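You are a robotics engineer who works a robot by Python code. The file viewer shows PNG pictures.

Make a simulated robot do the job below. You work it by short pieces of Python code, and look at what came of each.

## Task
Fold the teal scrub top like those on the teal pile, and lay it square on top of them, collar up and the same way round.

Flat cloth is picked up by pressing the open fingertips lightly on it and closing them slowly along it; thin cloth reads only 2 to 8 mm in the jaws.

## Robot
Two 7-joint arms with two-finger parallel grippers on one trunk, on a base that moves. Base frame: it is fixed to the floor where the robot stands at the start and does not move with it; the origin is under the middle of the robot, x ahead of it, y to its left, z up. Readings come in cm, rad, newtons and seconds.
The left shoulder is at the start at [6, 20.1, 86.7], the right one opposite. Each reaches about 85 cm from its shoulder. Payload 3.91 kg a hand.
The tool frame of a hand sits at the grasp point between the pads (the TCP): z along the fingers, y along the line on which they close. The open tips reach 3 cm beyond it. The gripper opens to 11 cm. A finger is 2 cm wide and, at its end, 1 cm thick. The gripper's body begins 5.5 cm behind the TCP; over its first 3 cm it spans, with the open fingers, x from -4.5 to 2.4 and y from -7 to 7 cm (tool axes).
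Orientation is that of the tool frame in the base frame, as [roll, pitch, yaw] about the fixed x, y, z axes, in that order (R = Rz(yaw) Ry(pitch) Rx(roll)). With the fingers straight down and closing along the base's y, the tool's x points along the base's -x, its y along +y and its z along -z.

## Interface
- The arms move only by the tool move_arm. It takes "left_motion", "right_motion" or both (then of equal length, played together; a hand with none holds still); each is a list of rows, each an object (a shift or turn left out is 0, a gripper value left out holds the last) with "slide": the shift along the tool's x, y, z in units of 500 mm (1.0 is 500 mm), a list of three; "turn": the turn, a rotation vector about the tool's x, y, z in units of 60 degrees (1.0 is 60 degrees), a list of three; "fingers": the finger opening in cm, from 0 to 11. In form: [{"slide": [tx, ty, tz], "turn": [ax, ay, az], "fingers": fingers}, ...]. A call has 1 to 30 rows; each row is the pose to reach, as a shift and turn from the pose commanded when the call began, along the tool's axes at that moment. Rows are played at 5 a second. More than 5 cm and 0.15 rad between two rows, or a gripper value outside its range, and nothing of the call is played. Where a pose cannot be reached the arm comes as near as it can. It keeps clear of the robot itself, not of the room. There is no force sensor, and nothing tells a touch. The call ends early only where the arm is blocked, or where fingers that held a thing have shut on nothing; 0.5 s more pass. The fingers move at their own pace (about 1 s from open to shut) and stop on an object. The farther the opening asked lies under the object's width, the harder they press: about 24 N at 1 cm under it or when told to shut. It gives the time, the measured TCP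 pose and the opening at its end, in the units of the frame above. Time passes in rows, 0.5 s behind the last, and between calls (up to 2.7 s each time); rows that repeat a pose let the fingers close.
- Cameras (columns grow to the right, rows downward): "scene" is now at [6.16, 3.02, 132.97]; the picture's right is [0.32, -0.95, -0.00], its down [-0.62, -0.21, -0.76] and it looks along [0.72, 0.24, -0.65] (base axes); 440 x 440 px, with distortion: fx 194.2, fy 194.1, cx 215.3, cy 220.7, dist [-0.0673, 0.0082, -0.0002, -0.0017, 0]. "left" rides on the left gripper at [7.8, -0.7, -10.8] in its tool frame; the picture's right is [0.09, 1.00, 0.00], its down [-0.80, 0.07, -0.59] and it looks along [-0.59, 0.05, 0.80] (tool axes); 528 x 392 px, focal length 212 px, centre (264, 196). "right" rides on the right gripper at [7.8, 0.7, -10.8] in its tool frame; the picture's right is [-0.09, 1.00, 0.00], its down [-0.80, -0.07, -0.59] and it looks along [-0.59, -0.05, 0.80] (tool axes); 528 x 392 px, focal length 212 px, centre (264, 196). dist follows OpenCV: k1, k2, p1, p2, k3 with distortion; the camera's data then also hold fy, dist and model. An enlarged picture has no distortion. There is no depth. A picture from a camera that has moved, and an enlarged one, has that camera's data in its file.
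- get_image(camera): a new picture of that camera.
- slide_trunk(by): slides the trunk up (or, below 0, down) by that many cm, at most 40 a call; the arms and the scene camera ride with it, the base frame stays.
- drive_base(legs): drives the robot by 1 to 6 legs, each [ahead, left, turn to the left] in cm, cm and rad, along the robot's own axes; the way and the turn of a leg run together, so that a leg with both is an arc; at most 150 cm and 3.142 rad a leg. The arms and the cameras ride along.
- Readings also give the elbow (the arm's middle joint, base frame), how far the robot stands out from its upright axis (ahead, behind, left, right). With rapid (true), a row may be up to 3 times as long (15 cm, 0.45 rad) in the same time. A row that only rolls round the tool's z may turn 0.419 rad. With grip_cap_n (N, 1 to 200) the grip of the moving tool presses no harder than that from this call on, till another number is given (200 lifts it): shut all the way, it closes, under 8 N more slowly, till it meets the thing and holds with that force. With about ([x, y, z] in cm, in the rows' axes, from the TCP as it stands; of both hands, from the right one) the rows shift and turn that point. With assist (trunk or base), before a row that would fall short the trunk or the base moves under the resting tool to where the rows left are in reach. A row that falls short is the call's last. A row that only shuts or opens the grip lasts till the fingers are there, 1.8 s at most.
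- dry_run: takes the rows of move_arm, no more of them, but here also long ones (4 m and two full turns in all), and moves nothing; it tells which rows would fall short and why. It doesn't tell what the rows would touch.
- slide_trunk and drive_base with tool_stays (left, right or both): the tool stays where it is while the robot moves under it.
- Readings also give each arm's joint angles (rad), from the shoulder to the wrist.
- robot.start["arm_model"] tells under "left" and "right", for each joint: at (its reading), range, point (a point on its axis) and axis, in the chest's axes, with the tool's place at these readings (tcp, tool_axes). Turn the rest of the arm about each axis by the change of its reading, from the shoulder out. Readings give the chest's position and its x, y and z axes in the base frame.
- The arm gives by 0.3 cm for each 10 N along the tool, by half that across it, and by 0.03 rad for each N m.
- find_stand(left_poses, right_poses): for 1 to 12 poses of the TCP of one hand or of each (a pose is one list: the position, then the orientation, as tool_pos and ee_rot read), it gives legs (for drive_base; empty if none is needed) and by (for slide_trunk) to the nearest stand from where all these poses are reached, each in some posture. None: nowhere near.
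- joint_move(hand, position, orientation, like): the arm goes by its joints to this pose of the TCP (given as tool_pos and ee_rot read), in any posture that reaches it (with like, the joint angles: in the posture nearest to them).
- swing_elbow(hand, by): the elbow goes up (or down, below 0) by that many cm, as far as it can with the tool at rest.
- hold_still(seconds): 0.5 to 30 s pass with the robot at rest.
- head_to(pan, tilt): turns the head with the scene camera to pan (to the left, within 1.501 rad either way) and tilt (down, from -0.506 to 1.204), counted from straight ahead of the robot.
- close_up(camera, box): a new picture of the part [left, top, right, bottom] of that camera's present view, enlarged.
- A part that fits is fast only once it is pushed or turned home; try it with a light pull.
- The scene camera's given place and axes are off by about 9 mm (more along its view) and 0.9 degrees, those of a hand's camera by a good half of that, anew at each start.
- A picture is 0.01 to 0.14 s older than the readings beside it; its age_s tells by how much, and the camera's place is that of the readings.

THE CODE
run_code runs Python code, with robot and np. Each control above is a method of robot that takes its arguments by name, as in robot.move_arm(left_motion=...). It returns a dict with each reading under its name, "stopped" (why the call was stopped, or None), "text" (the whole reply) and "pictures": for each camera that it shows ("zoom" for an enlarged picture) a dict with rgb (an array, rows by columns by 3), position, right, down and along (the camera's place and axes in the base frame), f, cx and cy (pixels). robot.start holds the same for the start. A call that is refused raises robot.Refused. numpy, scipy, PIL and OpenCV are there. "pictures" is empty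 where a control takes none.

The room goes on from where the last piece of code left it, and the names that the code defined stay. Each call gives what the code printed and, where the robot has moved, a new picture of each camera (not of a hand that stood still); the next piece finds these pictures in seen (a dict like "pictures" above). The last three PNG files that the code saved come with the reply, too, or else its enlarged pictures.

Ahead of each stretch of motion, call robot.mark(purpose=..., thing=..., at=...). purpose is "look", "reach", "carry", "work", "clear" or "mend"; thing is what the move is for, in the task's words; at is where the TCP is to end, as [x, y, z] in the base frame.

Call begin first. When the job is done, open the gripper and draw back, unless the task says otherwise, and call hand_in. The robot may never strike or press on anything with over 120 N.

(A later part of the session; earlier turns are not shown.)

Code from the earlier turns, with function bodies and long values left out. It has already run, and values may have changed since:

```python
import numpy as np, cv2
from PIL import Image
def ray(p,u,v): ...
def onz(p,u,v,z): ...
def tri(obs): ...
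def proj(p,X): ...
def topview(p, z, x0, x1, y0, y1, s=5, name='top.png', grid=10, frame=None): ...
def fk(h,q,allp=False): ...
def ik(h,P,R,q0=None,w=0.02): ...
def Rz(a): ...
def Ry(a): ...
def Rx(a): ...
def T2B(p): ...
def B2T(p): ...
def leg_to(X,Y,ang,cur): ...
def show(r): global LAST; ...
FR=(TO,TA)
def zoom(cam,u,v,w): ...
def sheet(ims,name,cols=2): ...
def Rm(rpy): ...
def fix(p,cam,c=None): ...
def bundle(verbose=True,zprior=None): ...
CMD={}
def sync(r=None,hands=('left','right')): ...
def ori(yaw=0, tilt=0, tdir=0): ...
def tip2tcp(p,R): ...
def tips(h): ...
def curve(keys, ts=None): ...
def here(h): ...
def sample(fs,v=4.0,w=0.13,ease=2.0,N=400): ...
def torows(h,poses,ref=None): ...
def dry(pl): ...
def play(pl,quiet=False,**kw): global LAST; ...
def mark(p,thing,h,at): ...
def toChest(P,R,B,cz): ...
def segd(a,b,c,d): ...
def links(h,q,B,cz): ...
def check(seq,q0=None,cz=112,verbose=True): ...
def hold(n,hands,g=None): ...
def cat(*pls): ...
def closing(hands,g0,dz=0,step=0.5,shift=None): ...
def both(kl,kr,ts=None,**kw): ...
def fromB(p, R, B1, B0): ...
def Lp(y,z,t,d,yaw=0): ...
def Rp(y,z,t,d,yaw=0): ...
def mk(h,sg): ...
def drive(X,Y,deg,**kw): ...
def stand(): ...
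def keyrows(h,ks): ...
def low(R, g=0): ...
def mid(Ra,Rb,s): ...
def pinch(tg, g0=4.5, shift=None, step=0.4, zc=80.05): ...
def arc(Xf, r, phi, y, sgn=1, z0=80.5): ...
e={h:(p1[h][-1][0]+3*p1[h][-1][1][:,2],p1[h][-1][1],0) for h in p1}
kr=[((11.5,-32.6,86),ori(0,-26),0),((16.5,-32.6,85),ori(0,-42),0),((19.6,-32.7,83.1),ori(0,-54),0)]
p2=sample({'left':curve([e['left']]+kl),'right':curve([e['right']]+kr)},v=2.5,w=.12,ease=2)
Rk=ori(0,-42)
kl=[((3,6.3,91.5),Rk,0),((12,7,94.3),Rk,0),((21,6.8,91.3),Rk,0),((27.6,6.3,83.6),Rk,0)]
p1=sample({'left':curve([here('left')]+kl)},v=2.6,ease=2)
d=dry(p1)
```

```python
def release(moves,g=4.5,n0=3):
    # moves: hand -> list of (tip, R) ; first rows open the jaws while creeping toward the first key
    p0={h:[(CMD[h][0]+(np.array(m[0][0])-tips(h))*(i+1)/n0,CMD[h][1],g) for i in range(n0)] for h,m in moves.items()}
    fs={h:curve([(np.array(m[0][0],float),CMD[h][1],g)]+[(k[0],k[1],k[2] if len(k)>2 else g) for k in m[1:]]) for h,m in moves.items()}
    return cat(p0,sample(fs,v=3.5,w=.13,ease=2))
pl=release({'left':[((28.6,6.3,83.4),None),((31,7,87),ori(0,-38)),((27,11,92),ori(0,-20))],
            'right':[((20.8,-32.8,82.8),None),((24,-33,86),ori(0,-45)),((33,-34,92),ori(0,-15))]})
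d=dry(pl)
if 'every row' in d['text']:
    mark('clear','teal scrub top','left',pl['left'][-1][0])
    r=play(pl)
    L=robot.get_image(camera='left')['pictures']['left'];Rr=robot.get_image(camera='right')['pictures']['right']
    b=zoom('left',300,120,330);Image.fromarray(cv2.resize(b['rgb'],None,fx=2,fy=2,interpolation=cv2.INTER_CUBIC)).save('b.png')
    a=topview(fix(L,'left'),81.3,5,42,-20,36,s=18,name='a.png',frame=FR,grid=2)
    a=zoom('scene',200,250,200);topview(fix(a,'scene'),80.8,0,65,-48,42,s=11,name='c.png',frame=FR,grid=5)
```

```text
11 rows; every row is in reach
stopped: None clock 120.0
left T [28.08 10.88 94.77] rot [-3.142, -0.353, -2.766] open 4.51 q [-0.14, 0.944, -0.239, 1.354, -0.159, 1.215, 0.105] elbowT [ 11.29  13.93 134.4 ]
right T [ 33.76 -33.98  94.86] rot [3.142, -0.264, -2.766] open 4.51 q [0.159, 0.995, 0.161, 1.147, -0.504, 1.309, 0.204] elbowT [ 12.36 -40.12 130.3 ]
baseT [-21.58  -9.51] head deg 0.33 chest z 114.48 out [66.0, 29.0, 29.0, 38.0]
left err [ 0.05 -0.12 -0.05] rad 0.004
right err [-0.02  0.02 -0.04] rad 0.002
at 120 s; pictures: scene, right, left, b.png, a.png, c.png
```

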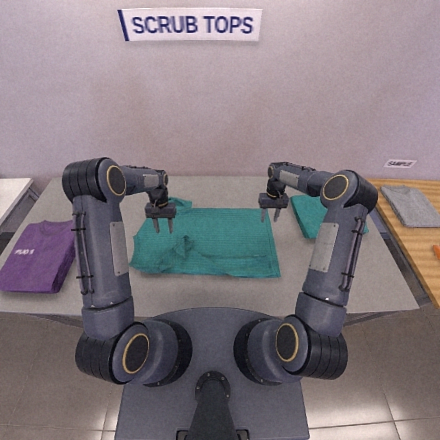

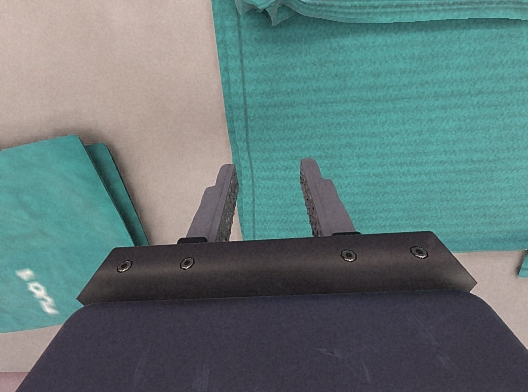

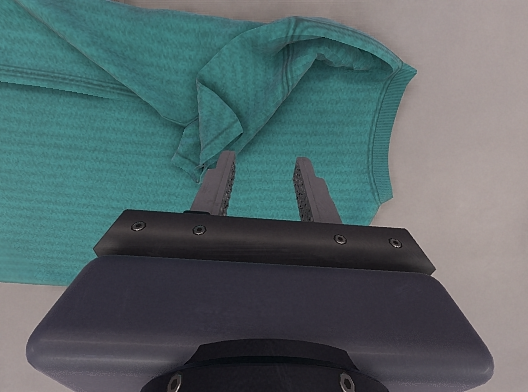

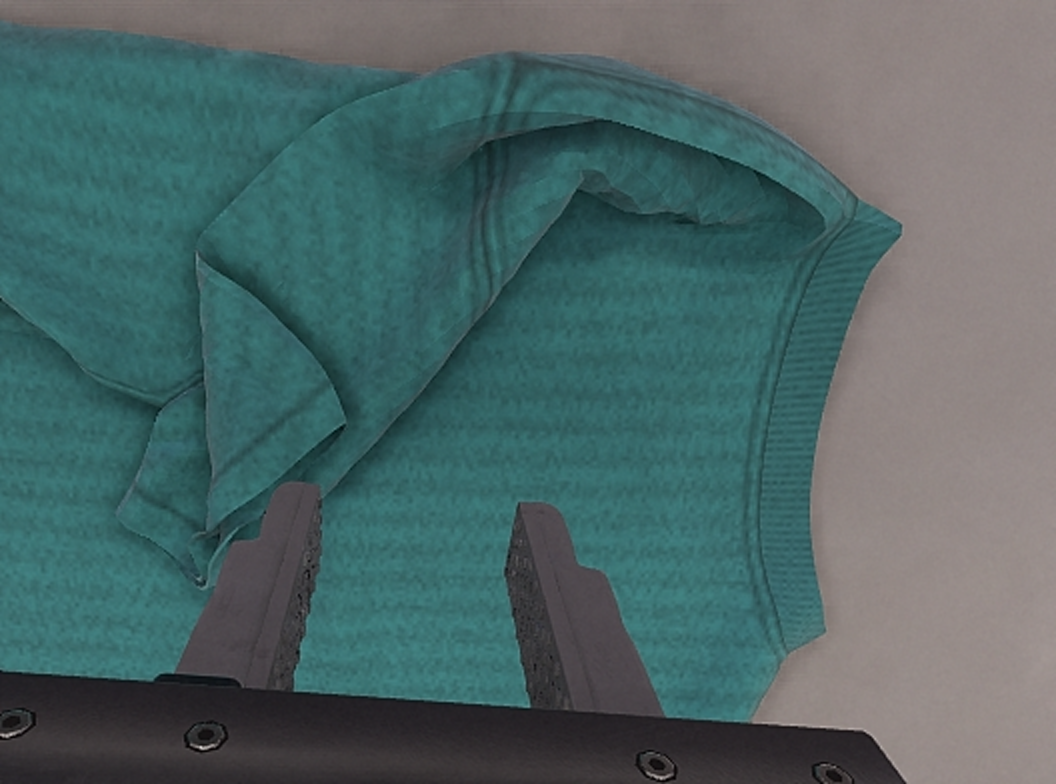

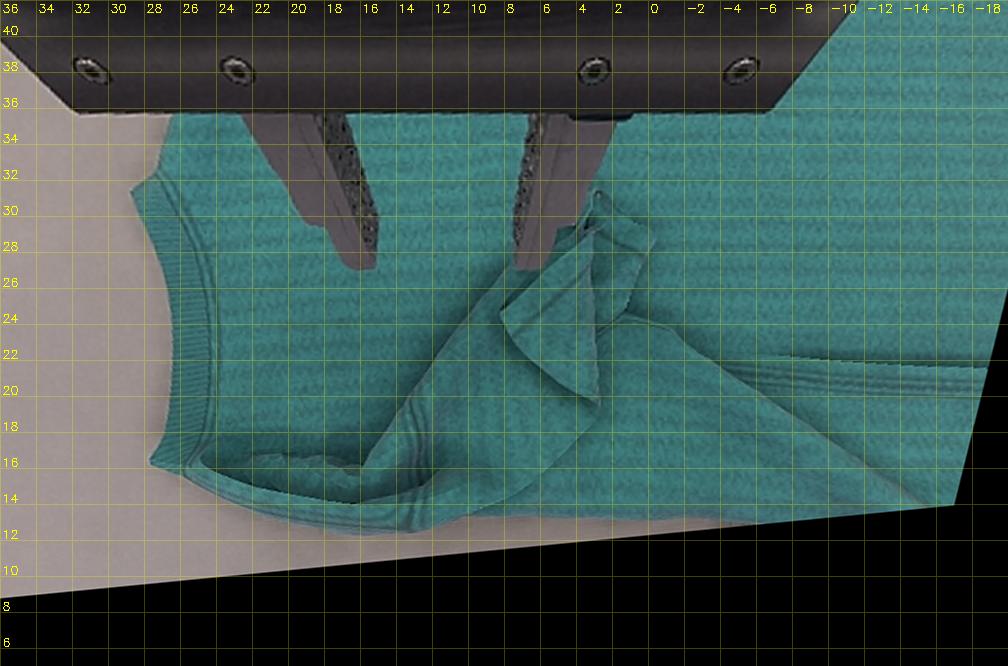

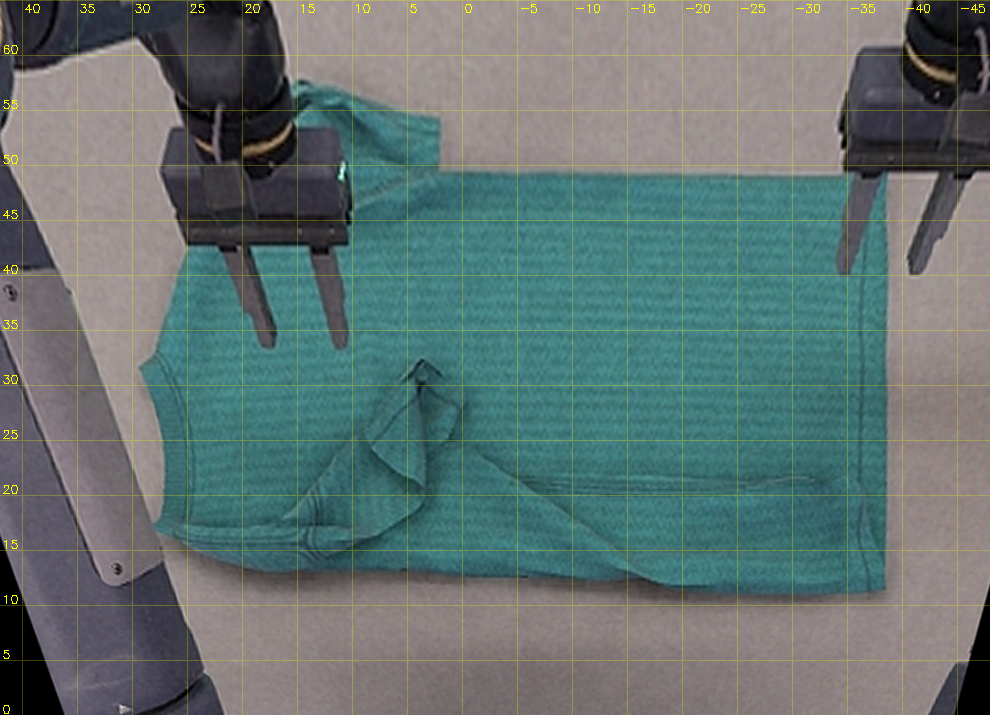

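```python
S13=dict(seen)
Za=zoom('left',300,100,264);Zb=zoom('scene',165,250,74)
sheet([cv2.resize(Za['rgb'],None,fx=1.5,fy=1.5,interpolation=cv2.INTER_CUBIC),cv2.resize(Zb['rgb'],None,fx=2,fy=2,interpolation=cv2.INTER_CUBIC)],'a.png')
```

```text
at 120 s; pictures: a.png
```

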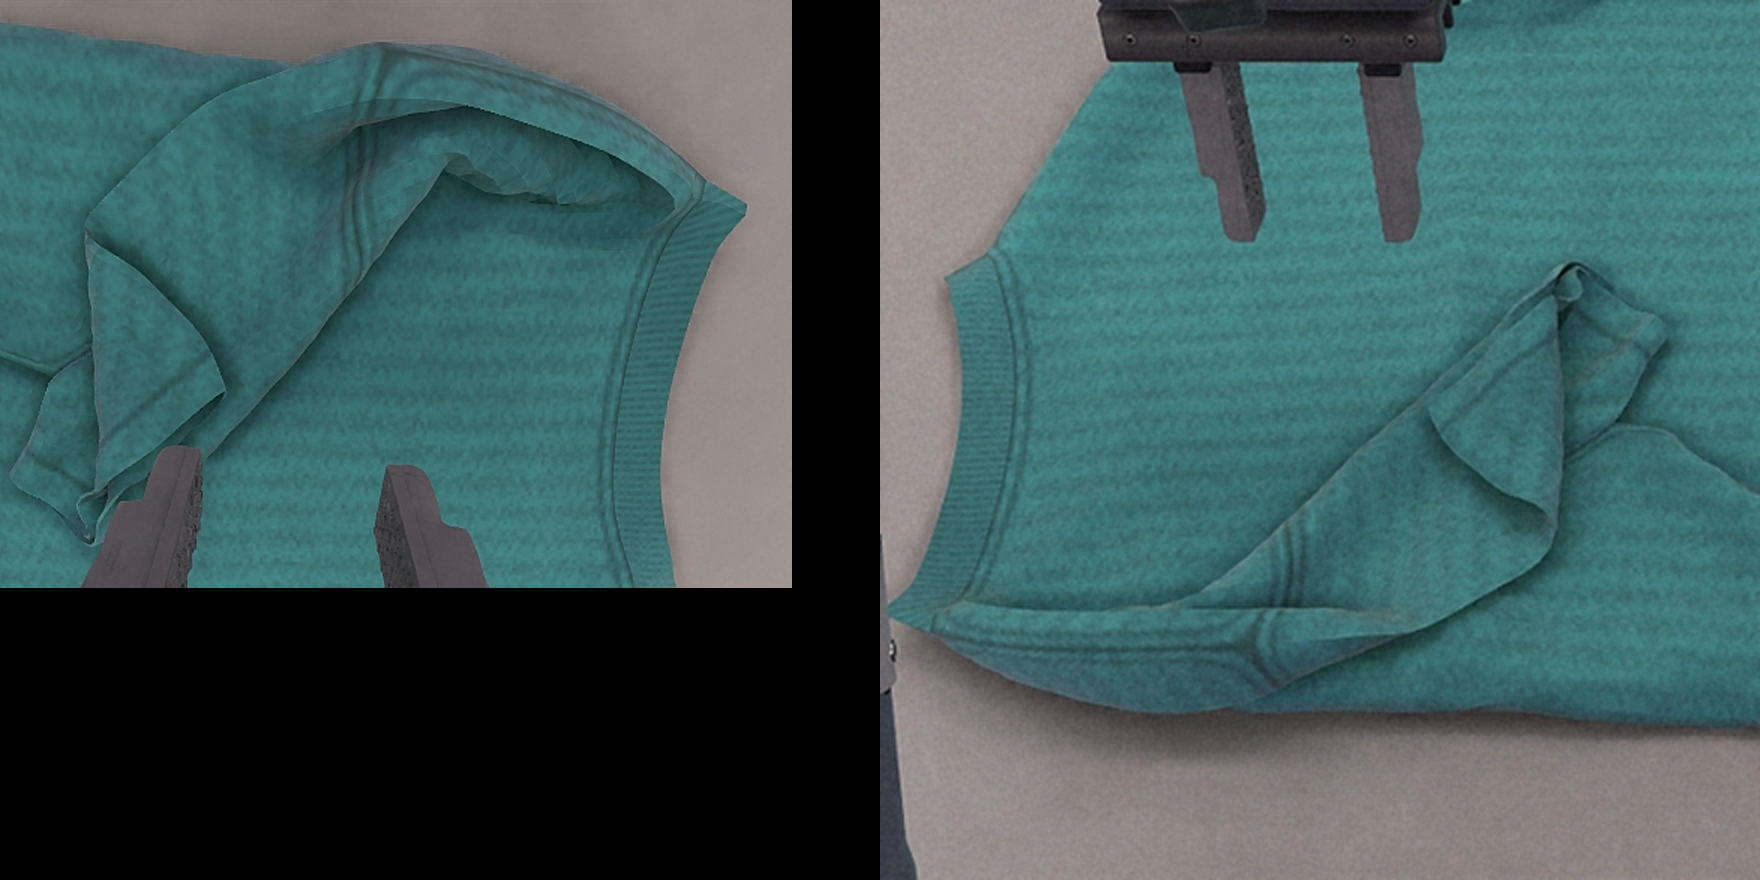

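```python
A=fix(Za,'left');Bc=fix(Zb,'scene')
for n,(a,b) in dict(tip=((225,392),(1428,412)),shoulder=((385,48),(1258,645)),corner=((86,230),(1552,520)),collar=((747,207),(886,610)),low=((10,475),(1668,325)),pit=((47,378),(1620,425)),seamin=((352,272),(1300,520)),cuffmid=((92,543),(1570,263))).items():
    X,e=tri([(A,a[0]/1.5,a[1]/1.5),(Bc,(b[0]-880)/2,b[1]/2)]);print(n,B2T(X),np.round(e,2))
```

```text
tip [24.73  8.44 81.9 ] [0.1 0.1]
shoulder [14.08 12.87 84.51] [0.05 0.05]
corner [19.68  3.16 82.74] [0.02 0.02]
collar [16.51 27.45 81.87] [0.06 0.06]
low [28.92 -0.49 81.18] [0.08 0.08]
pit [24.79  1.09 80.71] [0.09 0.09]
seamin [20.06 12.84 81.98] [0.04 0.04]
cuffmid [31.08  3.4  82.66] [0.07 0.07]
at 120 s; pictures: none, as the robot has not moved
```

```python
Rg=ori(-60);nn=np.array([.866,.5,0]);E=np.array([17.0,7.4,0]);C=E+1.2*nn
pl=sample({'left':curve([here('left'),((C[0],C[1],86),Rg,5),((C[0],C[1],81.7),Rg,5)],[0,.72,1])},v=2.5,w=.13)
d=dry(pl)
if 'every row' in d['text']:
    mark('mend','teal scrub top (near sleeve flipped)','left',pl['left'][-1][0])
    r=play(pl)
    a=zoom('left',264,150,260);Image.fromarray(cv2.resize(a['rgb'],None,fx=1.6,fy=1.6,interpolation=cv2.INTER_CUBIC)).save('a.png')
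```

```text
13 rows; every row is in reach
stopped: None clock 123.5
left T [18.06  7.95 84.7 ] rot [-3.142, -0.003, 2.471] open 4.99 q [-0.168, 0.923, -0.218, 2.007, -0.665, 0.291, -0.368] elbowT [ 10.79  13.48 135.2 ]
right T [ 33.78 -34.01  94.88] rot [3.142, -0.264, -2.766] open 4.51 q [0.157, 0.997, 0.161, 1.143, -0.504, 1.311, 0.202] elbowT [ 12.39 -40.03 130.2 ]
baseT [-21.58  -9.51] head deg 0.33 chest z 114.48 out [66.0, 29.0, 29.0, 38.0]
left err [ 0.02 -0.05  0.  ] rad 0.003
at 124 s; pictures: scene, left, a.png
```

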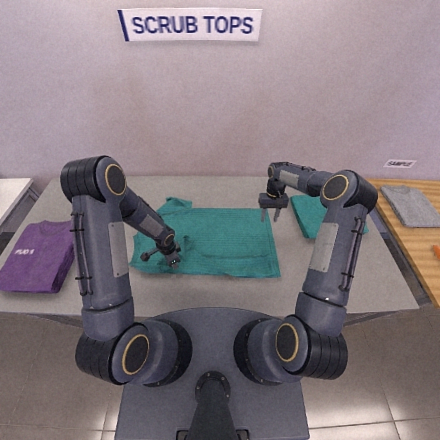

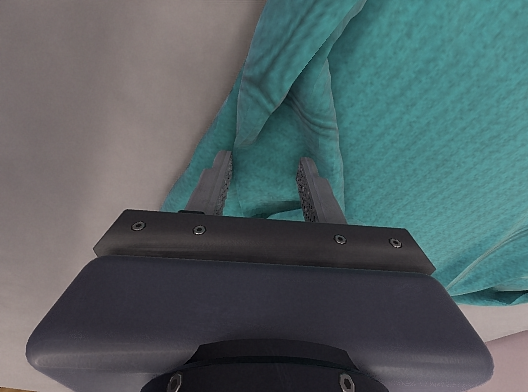

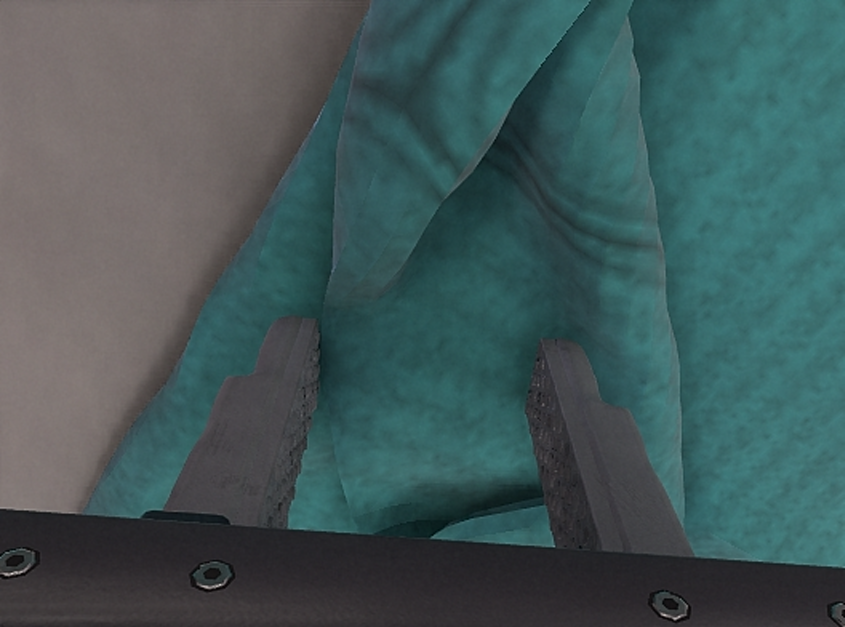

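```python
pl=closing(['left'],5,dz=-0.35,step=0.5,shift={'left':(-0.3,-0.2,0)})
r=play(pl)
if r['left_opening']>0.12:
    p=tips('left')
    pl=sample({'left':curve([here('left'),(p+[0.8,2.0,4.5],Rg,0)])},v=2)
    r=play(pl)
a=zoom('left',264,150,260);b=zoom('scene',165,255,74)
sheet([cv2.resize(a['rgb'],None,fx=1.5,fy=1.5,interpolation=cv2.INTER_CUBIC),cv2.resize(b['rgb'],None,fx=1.6,fy=1.6,interpolation=cv2.INTER_CUBIC)],'a.png')
```

```text
stopped: None clock 136.3
left T [17.75  7.74 84.35] rot [-3.14, 0.0, 2.471] open 0.58 q [-0.176, 0.935, -0.225, 2.014, -0.667, 0.274, -0.36] elbowT [ 10.96  13.09 135.  ]
right T [ 33.76 -34.01  94.87] rot [3.142, -0.264, -2.766] open 4.51 q [0.157, 0.997, 0.161, 1.143, -0.504, 1.311, 0.202] elbowT [ 12.39 -40.03 130.2 ]
baseT [-21.58  -9.51] head deg 0.33 chest z 114.48 out [66.0, 29.0, 29.0, 38.0]
left err [ 0.01 -0.06 -0.  ] rad 0.002
stopped: None clock 137.6
left T [18.53  9.75 88.88] rot [-3.14, 0.0, 2.473] open 0.55 q [-0.099, 0.775, -0.15, 2.026, -0.639, 0.417, -0.459] elbowT [  7.67  16.75 138.  ]
right T [ 33.77 -34.    94.88] rot [3.142, -0.264, -2.766] open 4.51 q [0.157, 0.997, 0.161, 1.141, -0.504, 1.312, 0.202] elbowT [ 12.39 -40.03 130.2 ]
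baseT [-21.58  -9.51] head deg 0.33 chest z 114.48 out [66.0, 29.0, 32.0, 38.0]
left err [-0.01 -0.05  0.03] rad 0.004
at 138 s; pictures: scene, left, a.png
```

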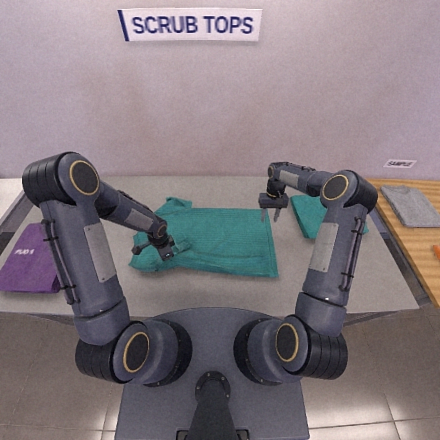

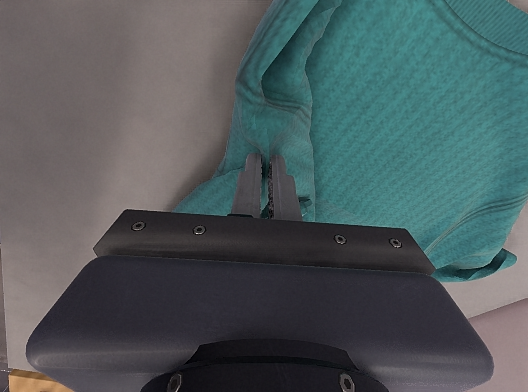

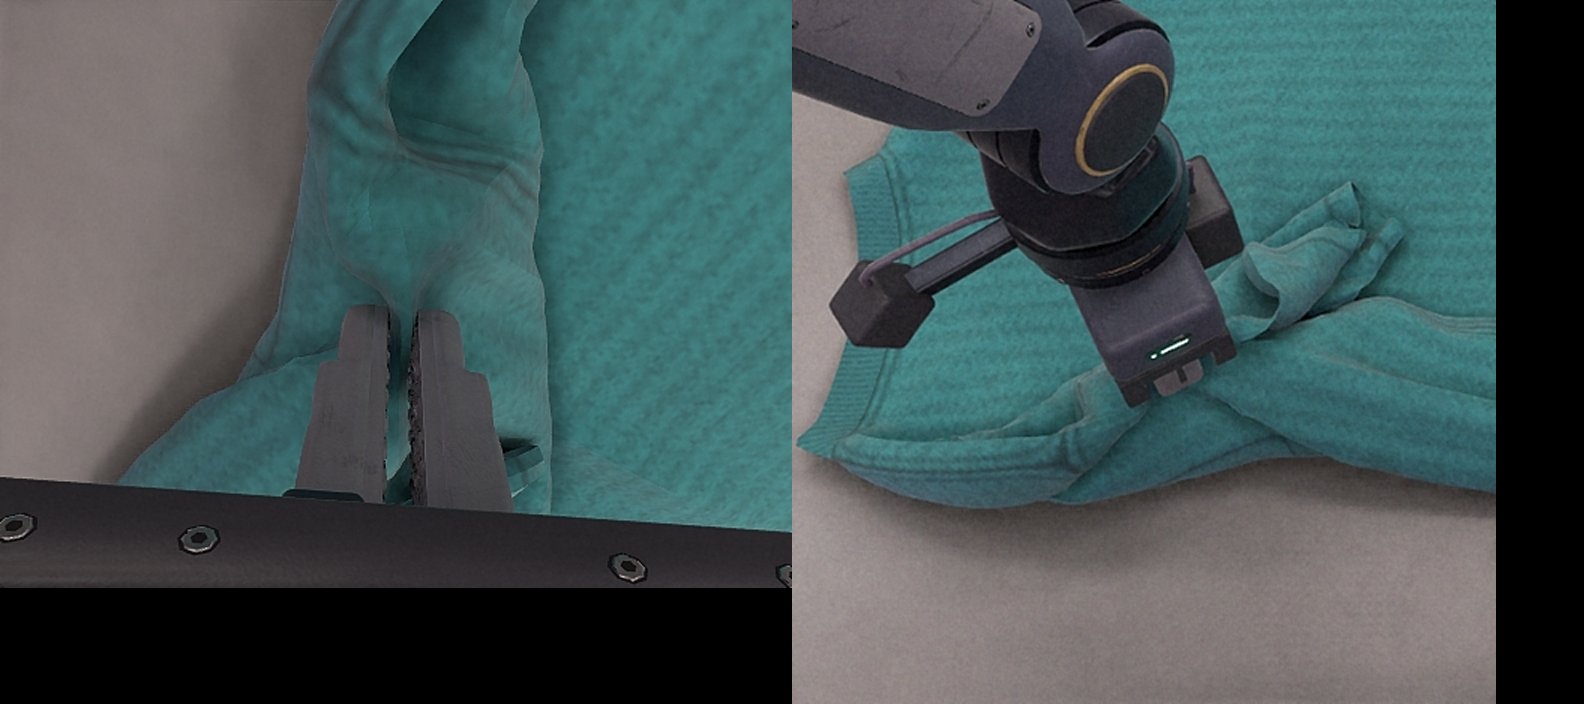

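```python
p=tips('left')
p0=sample({'left':curve([here('left'),((17.3,7.6,82.0),Rg,0)])},v=2)
r=play(p0,quiet=True)
Rh=ori(-85)
pl=release({'left':[((17.3,7.6,82.3),None),((17,8.5,86.5),Rg),((14.5,12.5,88.5),Rh)]},g=4.5)
r=play(pl)
Za=zoom('left',264,140,330);Zb=zoom('scene',165,255,74)
sheet([cv2.resize(Za['rgb'],None,fx=1.5,fy=1.5,interpolation=cv2.INTER_CUBIC),cv2.resize(Zb['rgb'],None,fx=2,fy=2,interpolation=cv2.INTER_CUBIC)],'a.png')
```

```text
stopped: None clock 141.7
left T [14.62 12.48 91.5 ] rot [-3.142, 0.002, 2.033] open 4.46 q [0.024, 0.614, -0.068, 2.173, -0.785, 0.443, -0.838] elbowT [  3.61  20.61 140.3 ]
right T [ 33.77 -33.99  94.88] rot [3.142, -0.264, -2.766] open 4.51 q [0.157, 0.998, 0.161, 1.141, -0.504, 1.312, 0.202] elbowT [ 12.39 -40.03 130.2 ]
baseT [-21.58  -9.51] head deg 0.33 chest z 114.48 out [66.0, 29.0, 36.0, 38.0]
left err [ 0.12 -0.02  0.  ] rad 0.002
at 142 s; pictures: scene, left, a.png
```

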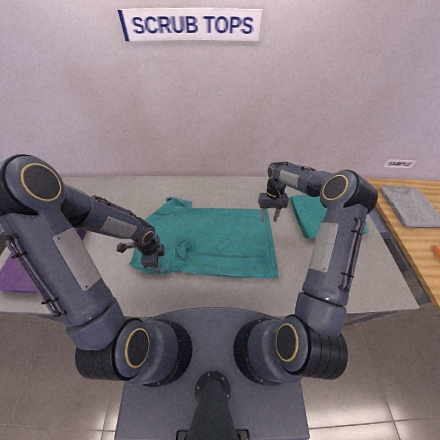

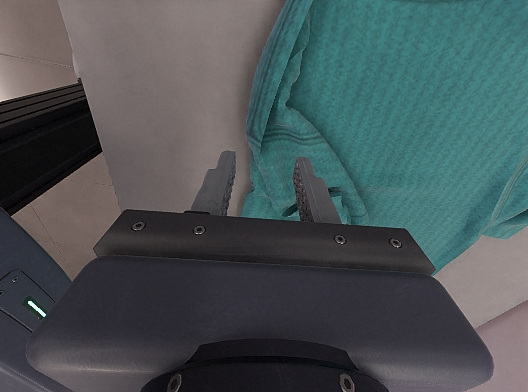

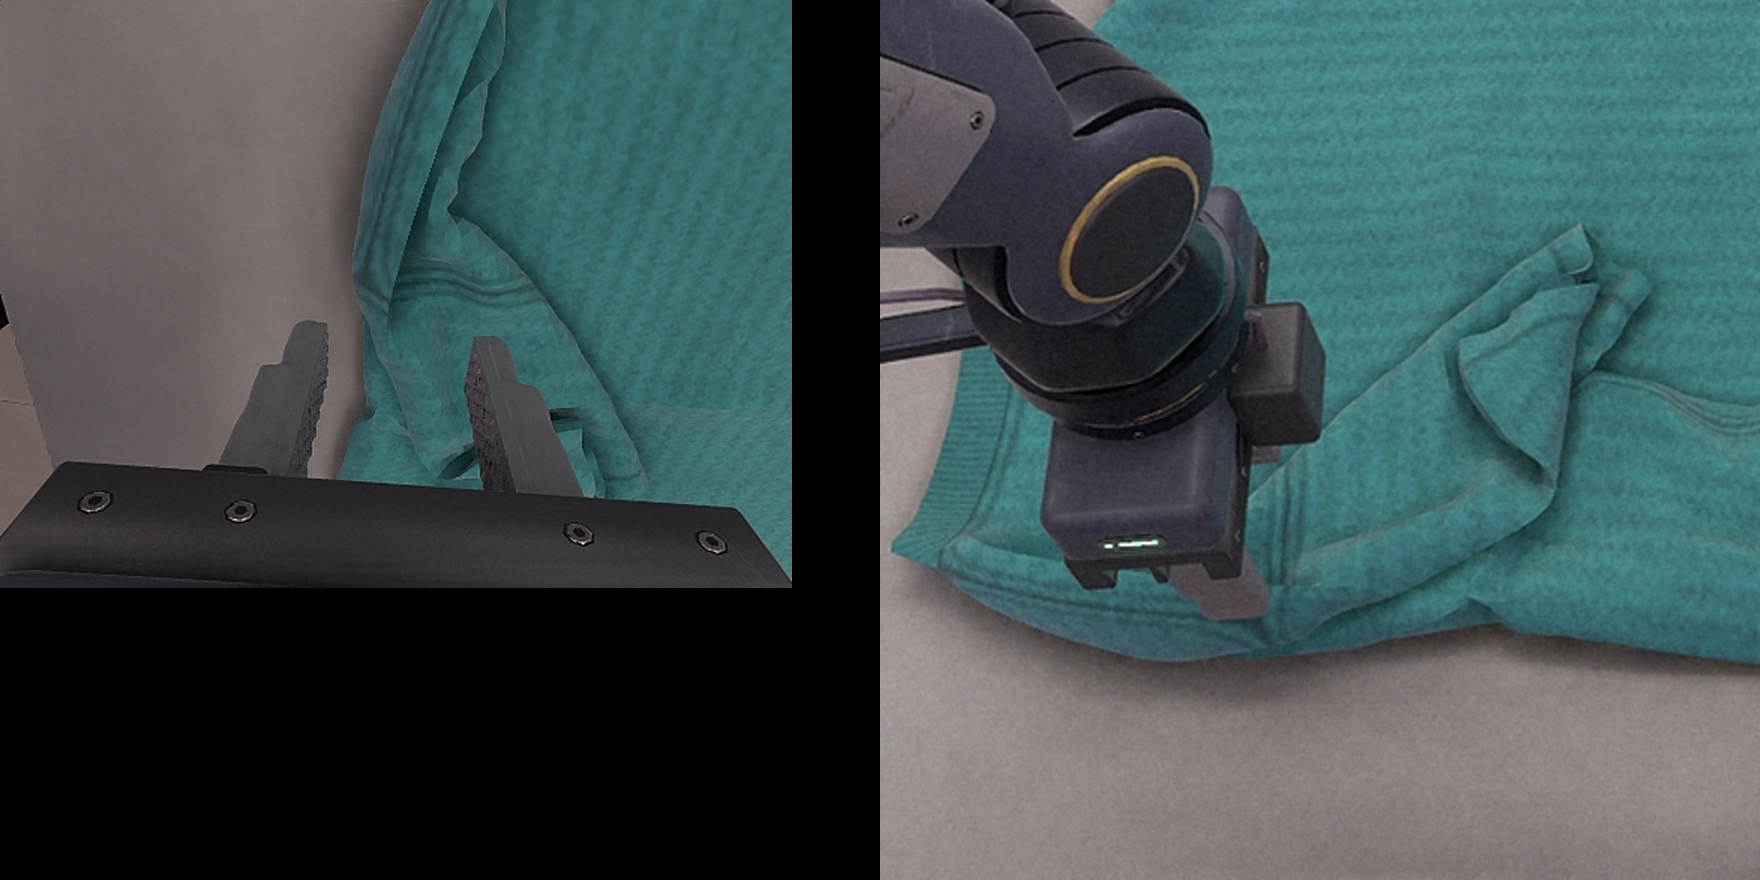

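```python
A=fix(Za,'left');Bc=fix(Zb,'scene')
X,e=tri([(A,368/1.5,303/1.5),(Bc,(1263-880)/2,622/2)]);SP=B2T(X);print(SP,e)
if abs(SP[2]-84.3)<1 and abs(SP[0]-14)<1.5:
    C=SP+[0.2,0.3,0]
    pl=sample({'left':curve([here('left'),((C[0],C[1],85.5),Rh,4.5),((C[0],C[1],82.6),Rh,4.5)])},v=2)
    mark('mend','teal scrub top (near shoulder flipped)','left',pl['left'][-1][0])
    r=play(pl,quiet=True)
    a=zoom('left',264,150,220)
    P,R,_=CMD['left'];r=play({'left':[(P,R,0),(P,R,0)]})
    b=zoom('left',264,150,220)
    sheet([a['rgb'],b['rgb']],'a.png')
```

```text
[13.13 12.44 84.15] [0.32456171915652915, 0.3245617191565348]
stopped: None clock 144.5
left T [13.37 12.67 85.59] rot [-3.138, 0.0, 2.035] open 0.24 q [-0.059, 0.817, -0.251, 2.176, -0.925, 0.206, -0.686] elbowT [  8.75  17.3  136.7 ]
right T [ 33.77 -33.99  94.88] rot [3.142, -0.264, -2.766] open 4.51 q [0.157, 0.997, 0.161, 1.141, -0.504, 1.312, 0.202] elbowT [ 12.39 -40.03 130.2 ]
baseT [-21.58  -9.51] head deg 0.33 chest z 114.48 out [66.0, 29.0, 32.0, 38.0]
left err [ 0.04 -0.07 -0.01] rad 0.004
at 145 s; pictures: scene, left, a.png
```

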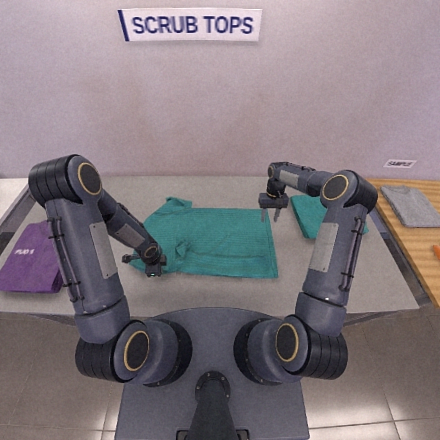

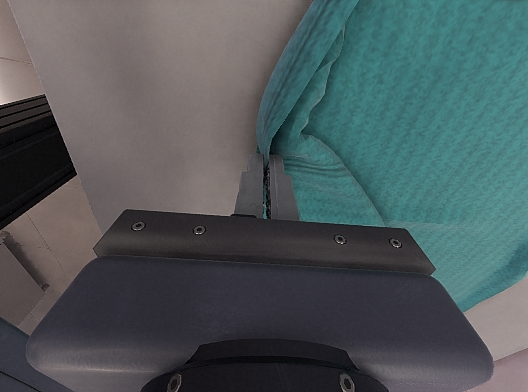

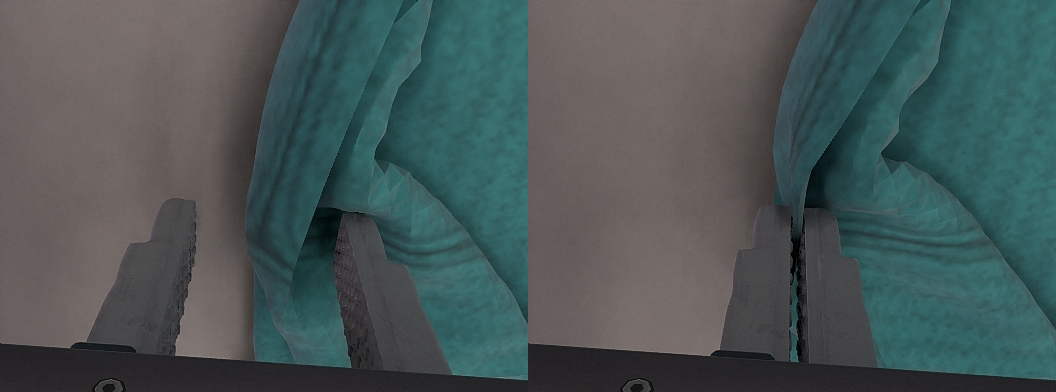

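```python
k=[((8.5,15.5,84),ori(-90),0),((4,19.3,82.3),ori(-92),0)]
p1=sample({'left':curve([here('left')]+k)},v=2.2,w=.13)
k2=[k[-1],((7,21.3,85.8),ori(-80,5,-170),0),((12,22.2,87),ori(-60,18,-160),0),((18.3,22.3,83),ori(-35,35,-150),0)]
p2=sample({'left':curve(k2)},v=2.2,w=.13)
d=dry(cat(p1,p2))
if 'every row' in d['text']:
    mark('mend','teal scrub top (near shoulder flipped)','left',p2['left'][-1][0])
    r=play(p1)
    a=zoom('left',264,140,400);b=zoom('scene',160,260,90)
    sheet([cv2.resize(a['rgb'],None,fx=1.5,fy=1.5,interpolation=cv2.INTER_CUBIC),cv2.resize(b['rgb'],None,fx=1.6,fy=1.6,interpolation=cv2.INTER_CUBIC)],'a.png')
```

```text
20 rows; every row is in reach
stopped: None clock 146.5
left T [ 4.07 19.26 85.27] rot [-3.142, 0.0, 1.913] open 0.24 q [-0.18, 0.902, -0.768, 2.417, -1.058, -0.283, -0.876] elbowT [ 10.25  13.48 135.8 ]
right T [ 33.76 -33.99  94.88] rot [3.142, -0.264, -2.766] open 4.51 q [0.157, 0.997, 0.161, 1.141, -0.504, 1.312, 0.202] elbowT [ 12.39 -40.03 130.2 ]
baseT [-21.58  -9.51] head deg 0.33 chest z 114.48 out [66.0, 29.0, 39.0, 38.0]
left err [ 0.07 -0.04 -0.03] rad 0.002
at 147 s; pictures: scene, left, a.png
```

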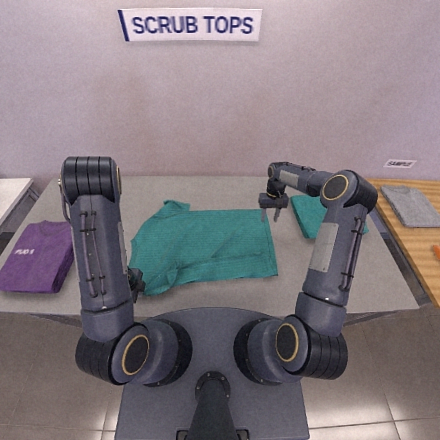

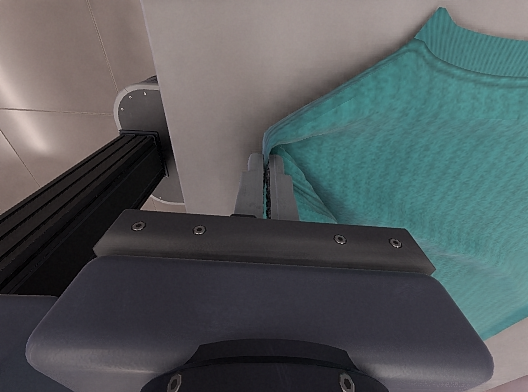

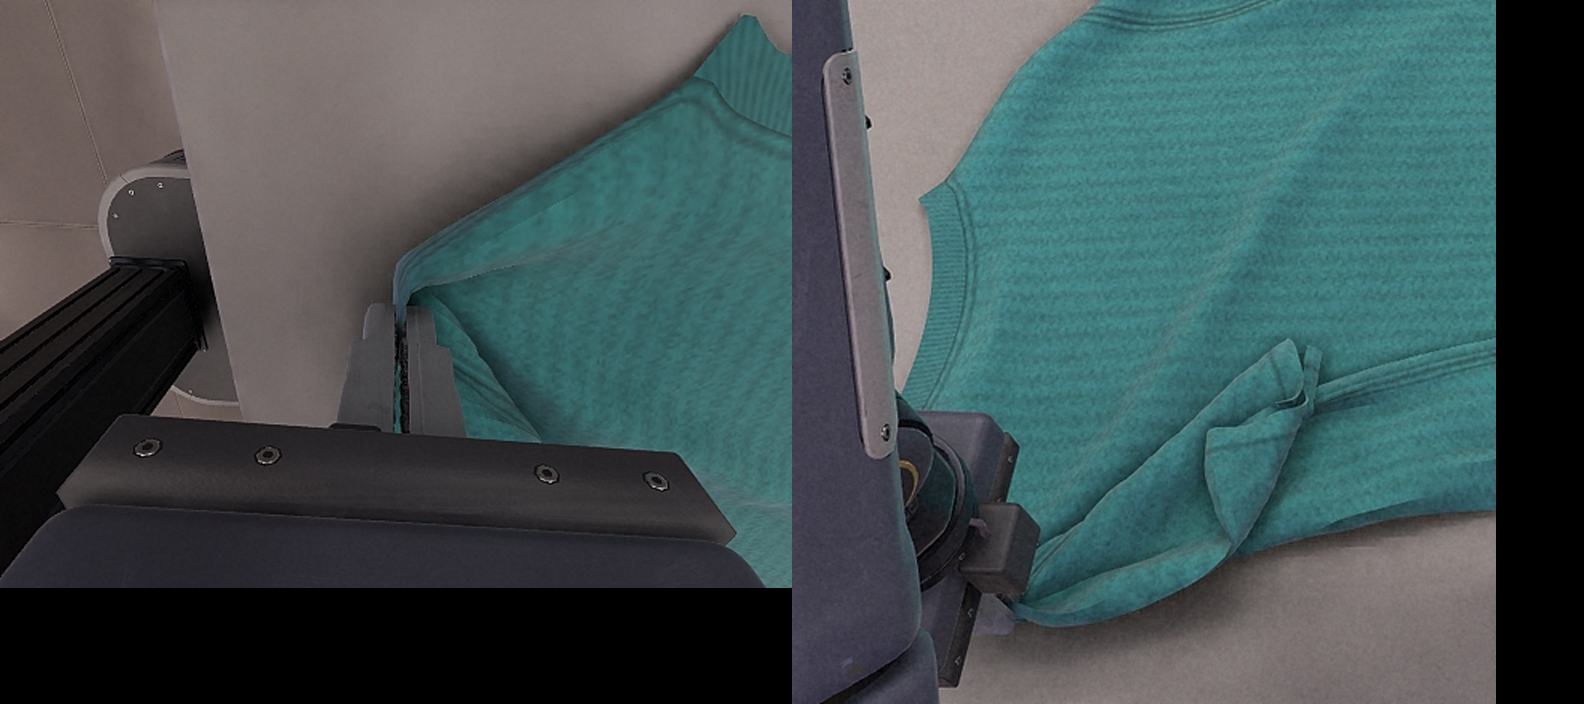

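```python
a=zoom('scene',200,250,200);topview(fix(a,'scene'),80.5,-2,65,-48,42,s=12,name='c.png',frame=FR,grid=5)
topview(fix(seen['left'],'left'),80.5,-2,40,0,40,s=16,name='a.png',frame=FR,grid=2)
```

```text
at 147 s; pictures: c.png, a.png
```

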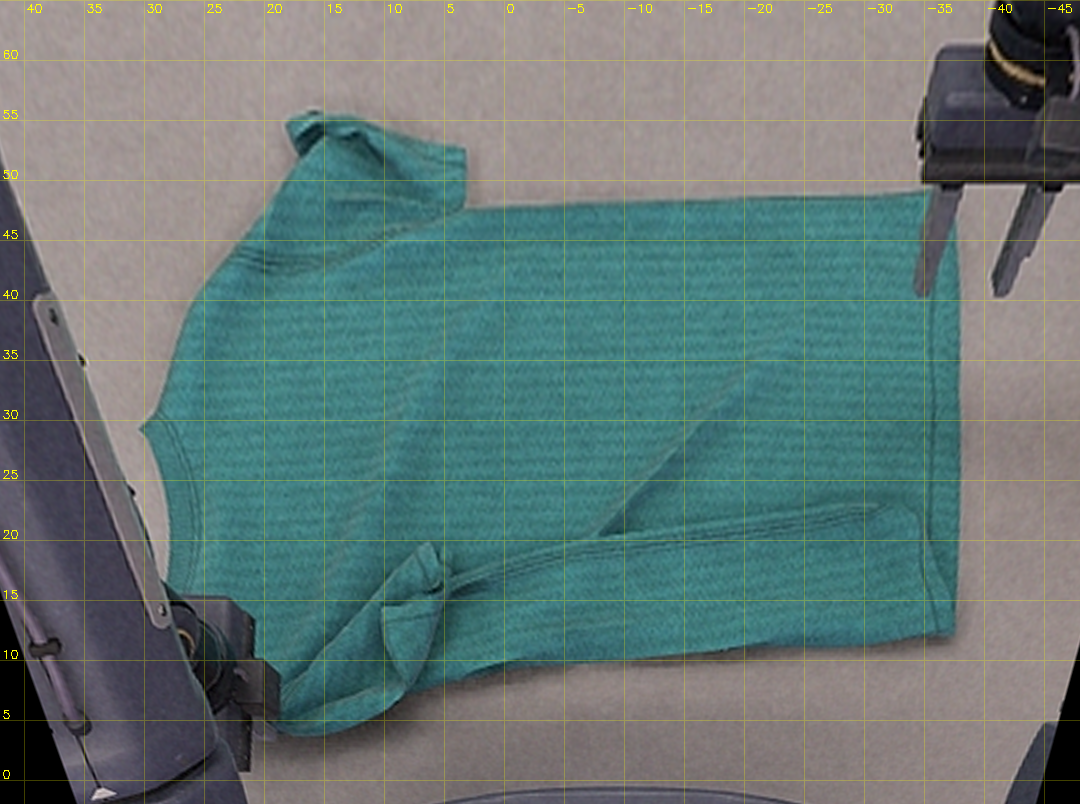

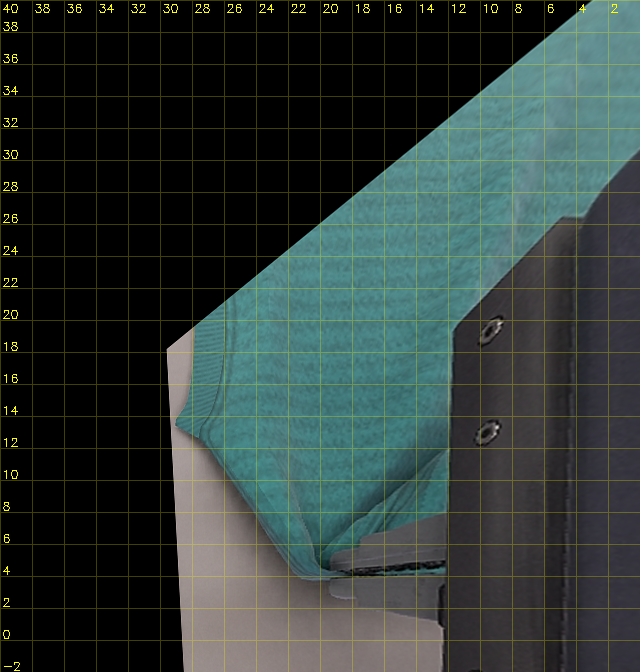

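```python
k2=[here('left'),((4.2,21.8,84.2),ori(-82,4,-170),0),((8.5,22.8,85.6),ori(-62,17,-160),0),((14.5,23,83),ori(-38,33,-150),0)]
p2=sample({'left':curve(k2)},v=2.0,w=.13)
d=dry(p2)
if 'every row' in d['text']:
    mark('work','teal scrub top (fold the near shoulder in)','left',p2['left'][-1][0])
    r=play(p2)
    a=zoom('left',264,140,400);b=zoom('scene',160,260,90)
    sheet([cv2.resize(a['rgb'],None,fx=1.5,fy=1.5,interpolation=cv2.INTER_CUBIC),cv2.resize(b['rgb'],None,fx=1.6,fy=1.6,interpolation=cv2.INTER_CUBIC)],'a.png')
    a=zoom('scene',200,250,200);topview(fix(a,'scene'),80.8,-2,65,-48,42,s=12,name='c.png',frame=FR,grid=5)
```

```text
11 rows; every row is in reach
stopped: None clock 149.4
left T [15.99 23.76 85.48] rot [-2.601, -0.208, 2.796] open 0.24 q [0.532, 0.941, 0.082, 1.538, -0.351, 1.124, -0.822] elbowT [  7.62  30.53 128.4 ]
right T [ 33.77 -33.91  94.92] rot [-3.14, -0.264, -2.766] open 4.51 q [0.157, 0.997, 0.161, 1.143, -0.504, 1.311, 0.204] elbowT [ 12.39 -40.03 130.2 ]
baseT [-21.58  -9.51] head deg 0.33 chest z 114.48 out [66.0, 29.0, 47.0, 38.0]
left err [ 0.08 -0.05 -0.04] rad 0.003
at 150 s; pictures: scene, left, a.png, c.png
```

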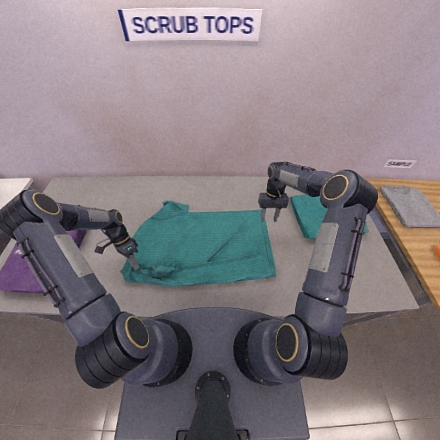

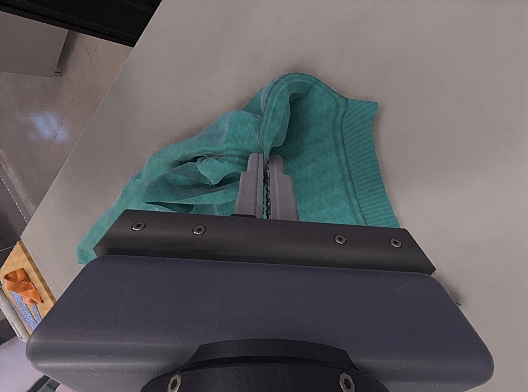

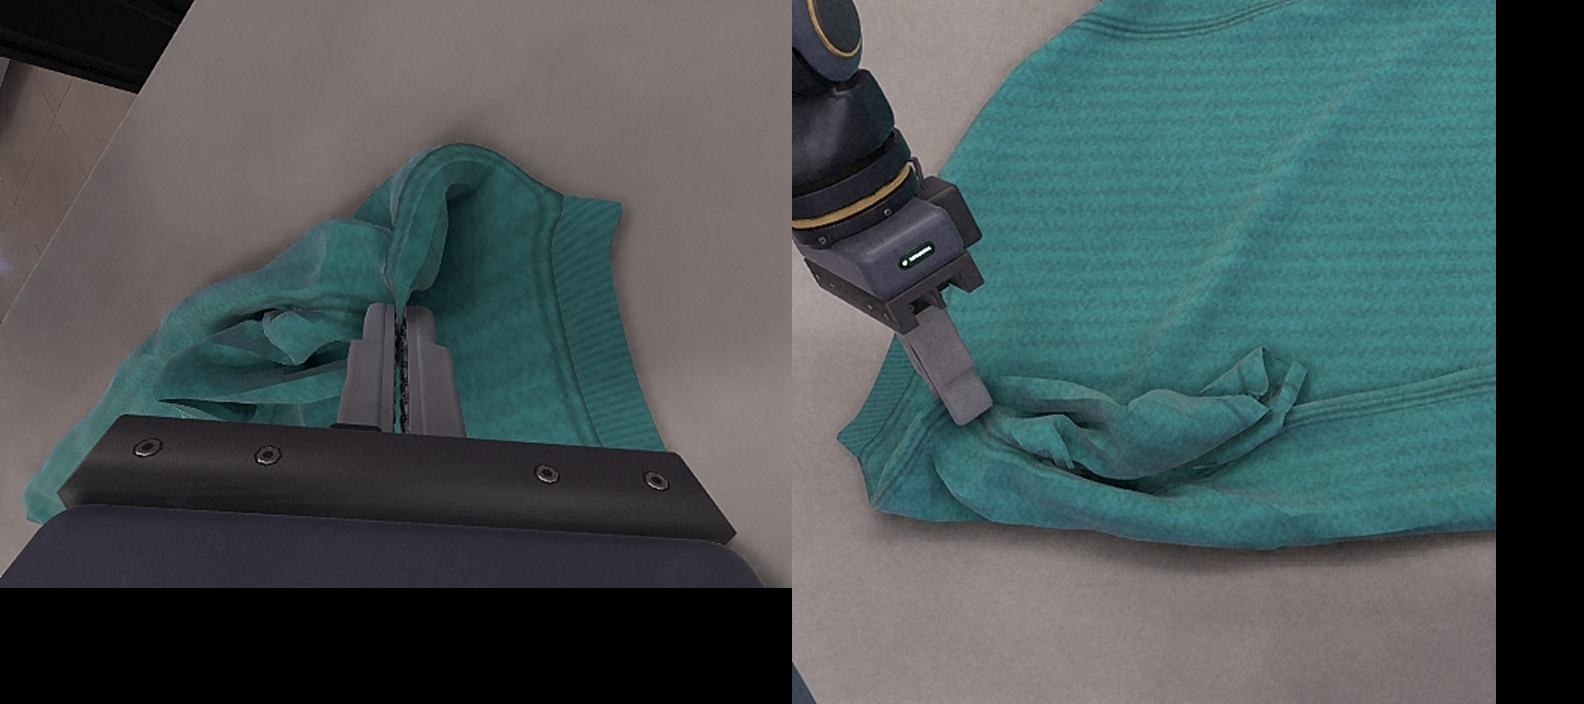

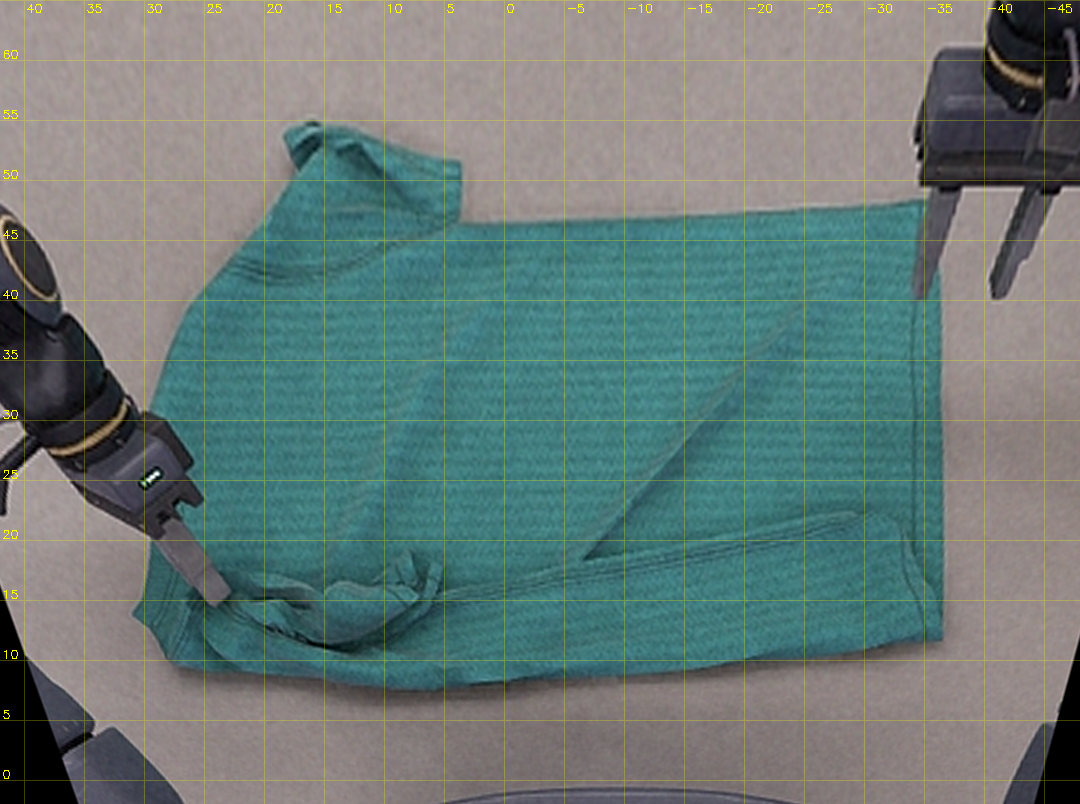

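```python
Rh=ori(-20,-10)
pl=release({'left':[((15.2,23.3,82.8),None),((17,23.5,86.5),ori(-32,25,-150)),((18,17,90),Rh)]},g=4)
d=dry(pl)
if 'every row' in d['text']:
    mark('mend','teal scrub top (near sleeve rolled up)','left',pl['left'][-1][0])
    r=play(pl)
    Za=zoom('left',244,120,300);Zb=zoom('scene',160,262,74)
    sheet([cv2.resize(Za['rgb'],None,fx=1.5,fy=1.5,interpolation=cv2.INTER_CUBIC),cv2.resize(Zb['rgb'],None,fx=2,fy=2,interpolation=cv2.INTER_CUBIC)],'a.png')
```

```text
10 rows; every row is in reach
stopped: None clock 152.0
left T [18.54 17.   92.91] rot [-3.082, -0.162, -3.121] open 4.06 q [0.108, 0.658, -0.075, 1.888, -0.475, 0.773, -0.119] elbowT [  4.69  22.01 138.8 ]
right T [ 33.77 -33.93  94.91] rot [-3.14, -0.264, -2.766] open 4.51 q [0.157, 0.997, 0.161, 1.141, -0.504, 1.312, 0.204] elbowT [ 12.39 -40.03 130.2 ]
baseT [-21.58  -9.51] head deg 0.33 chest z 114.48 out [66.0, 29.0, 38.0, 38.0]
left err [ 0.02 -0.   -0.04] rad 0.002
at 152 s; pictures: scene, left, a.png
```

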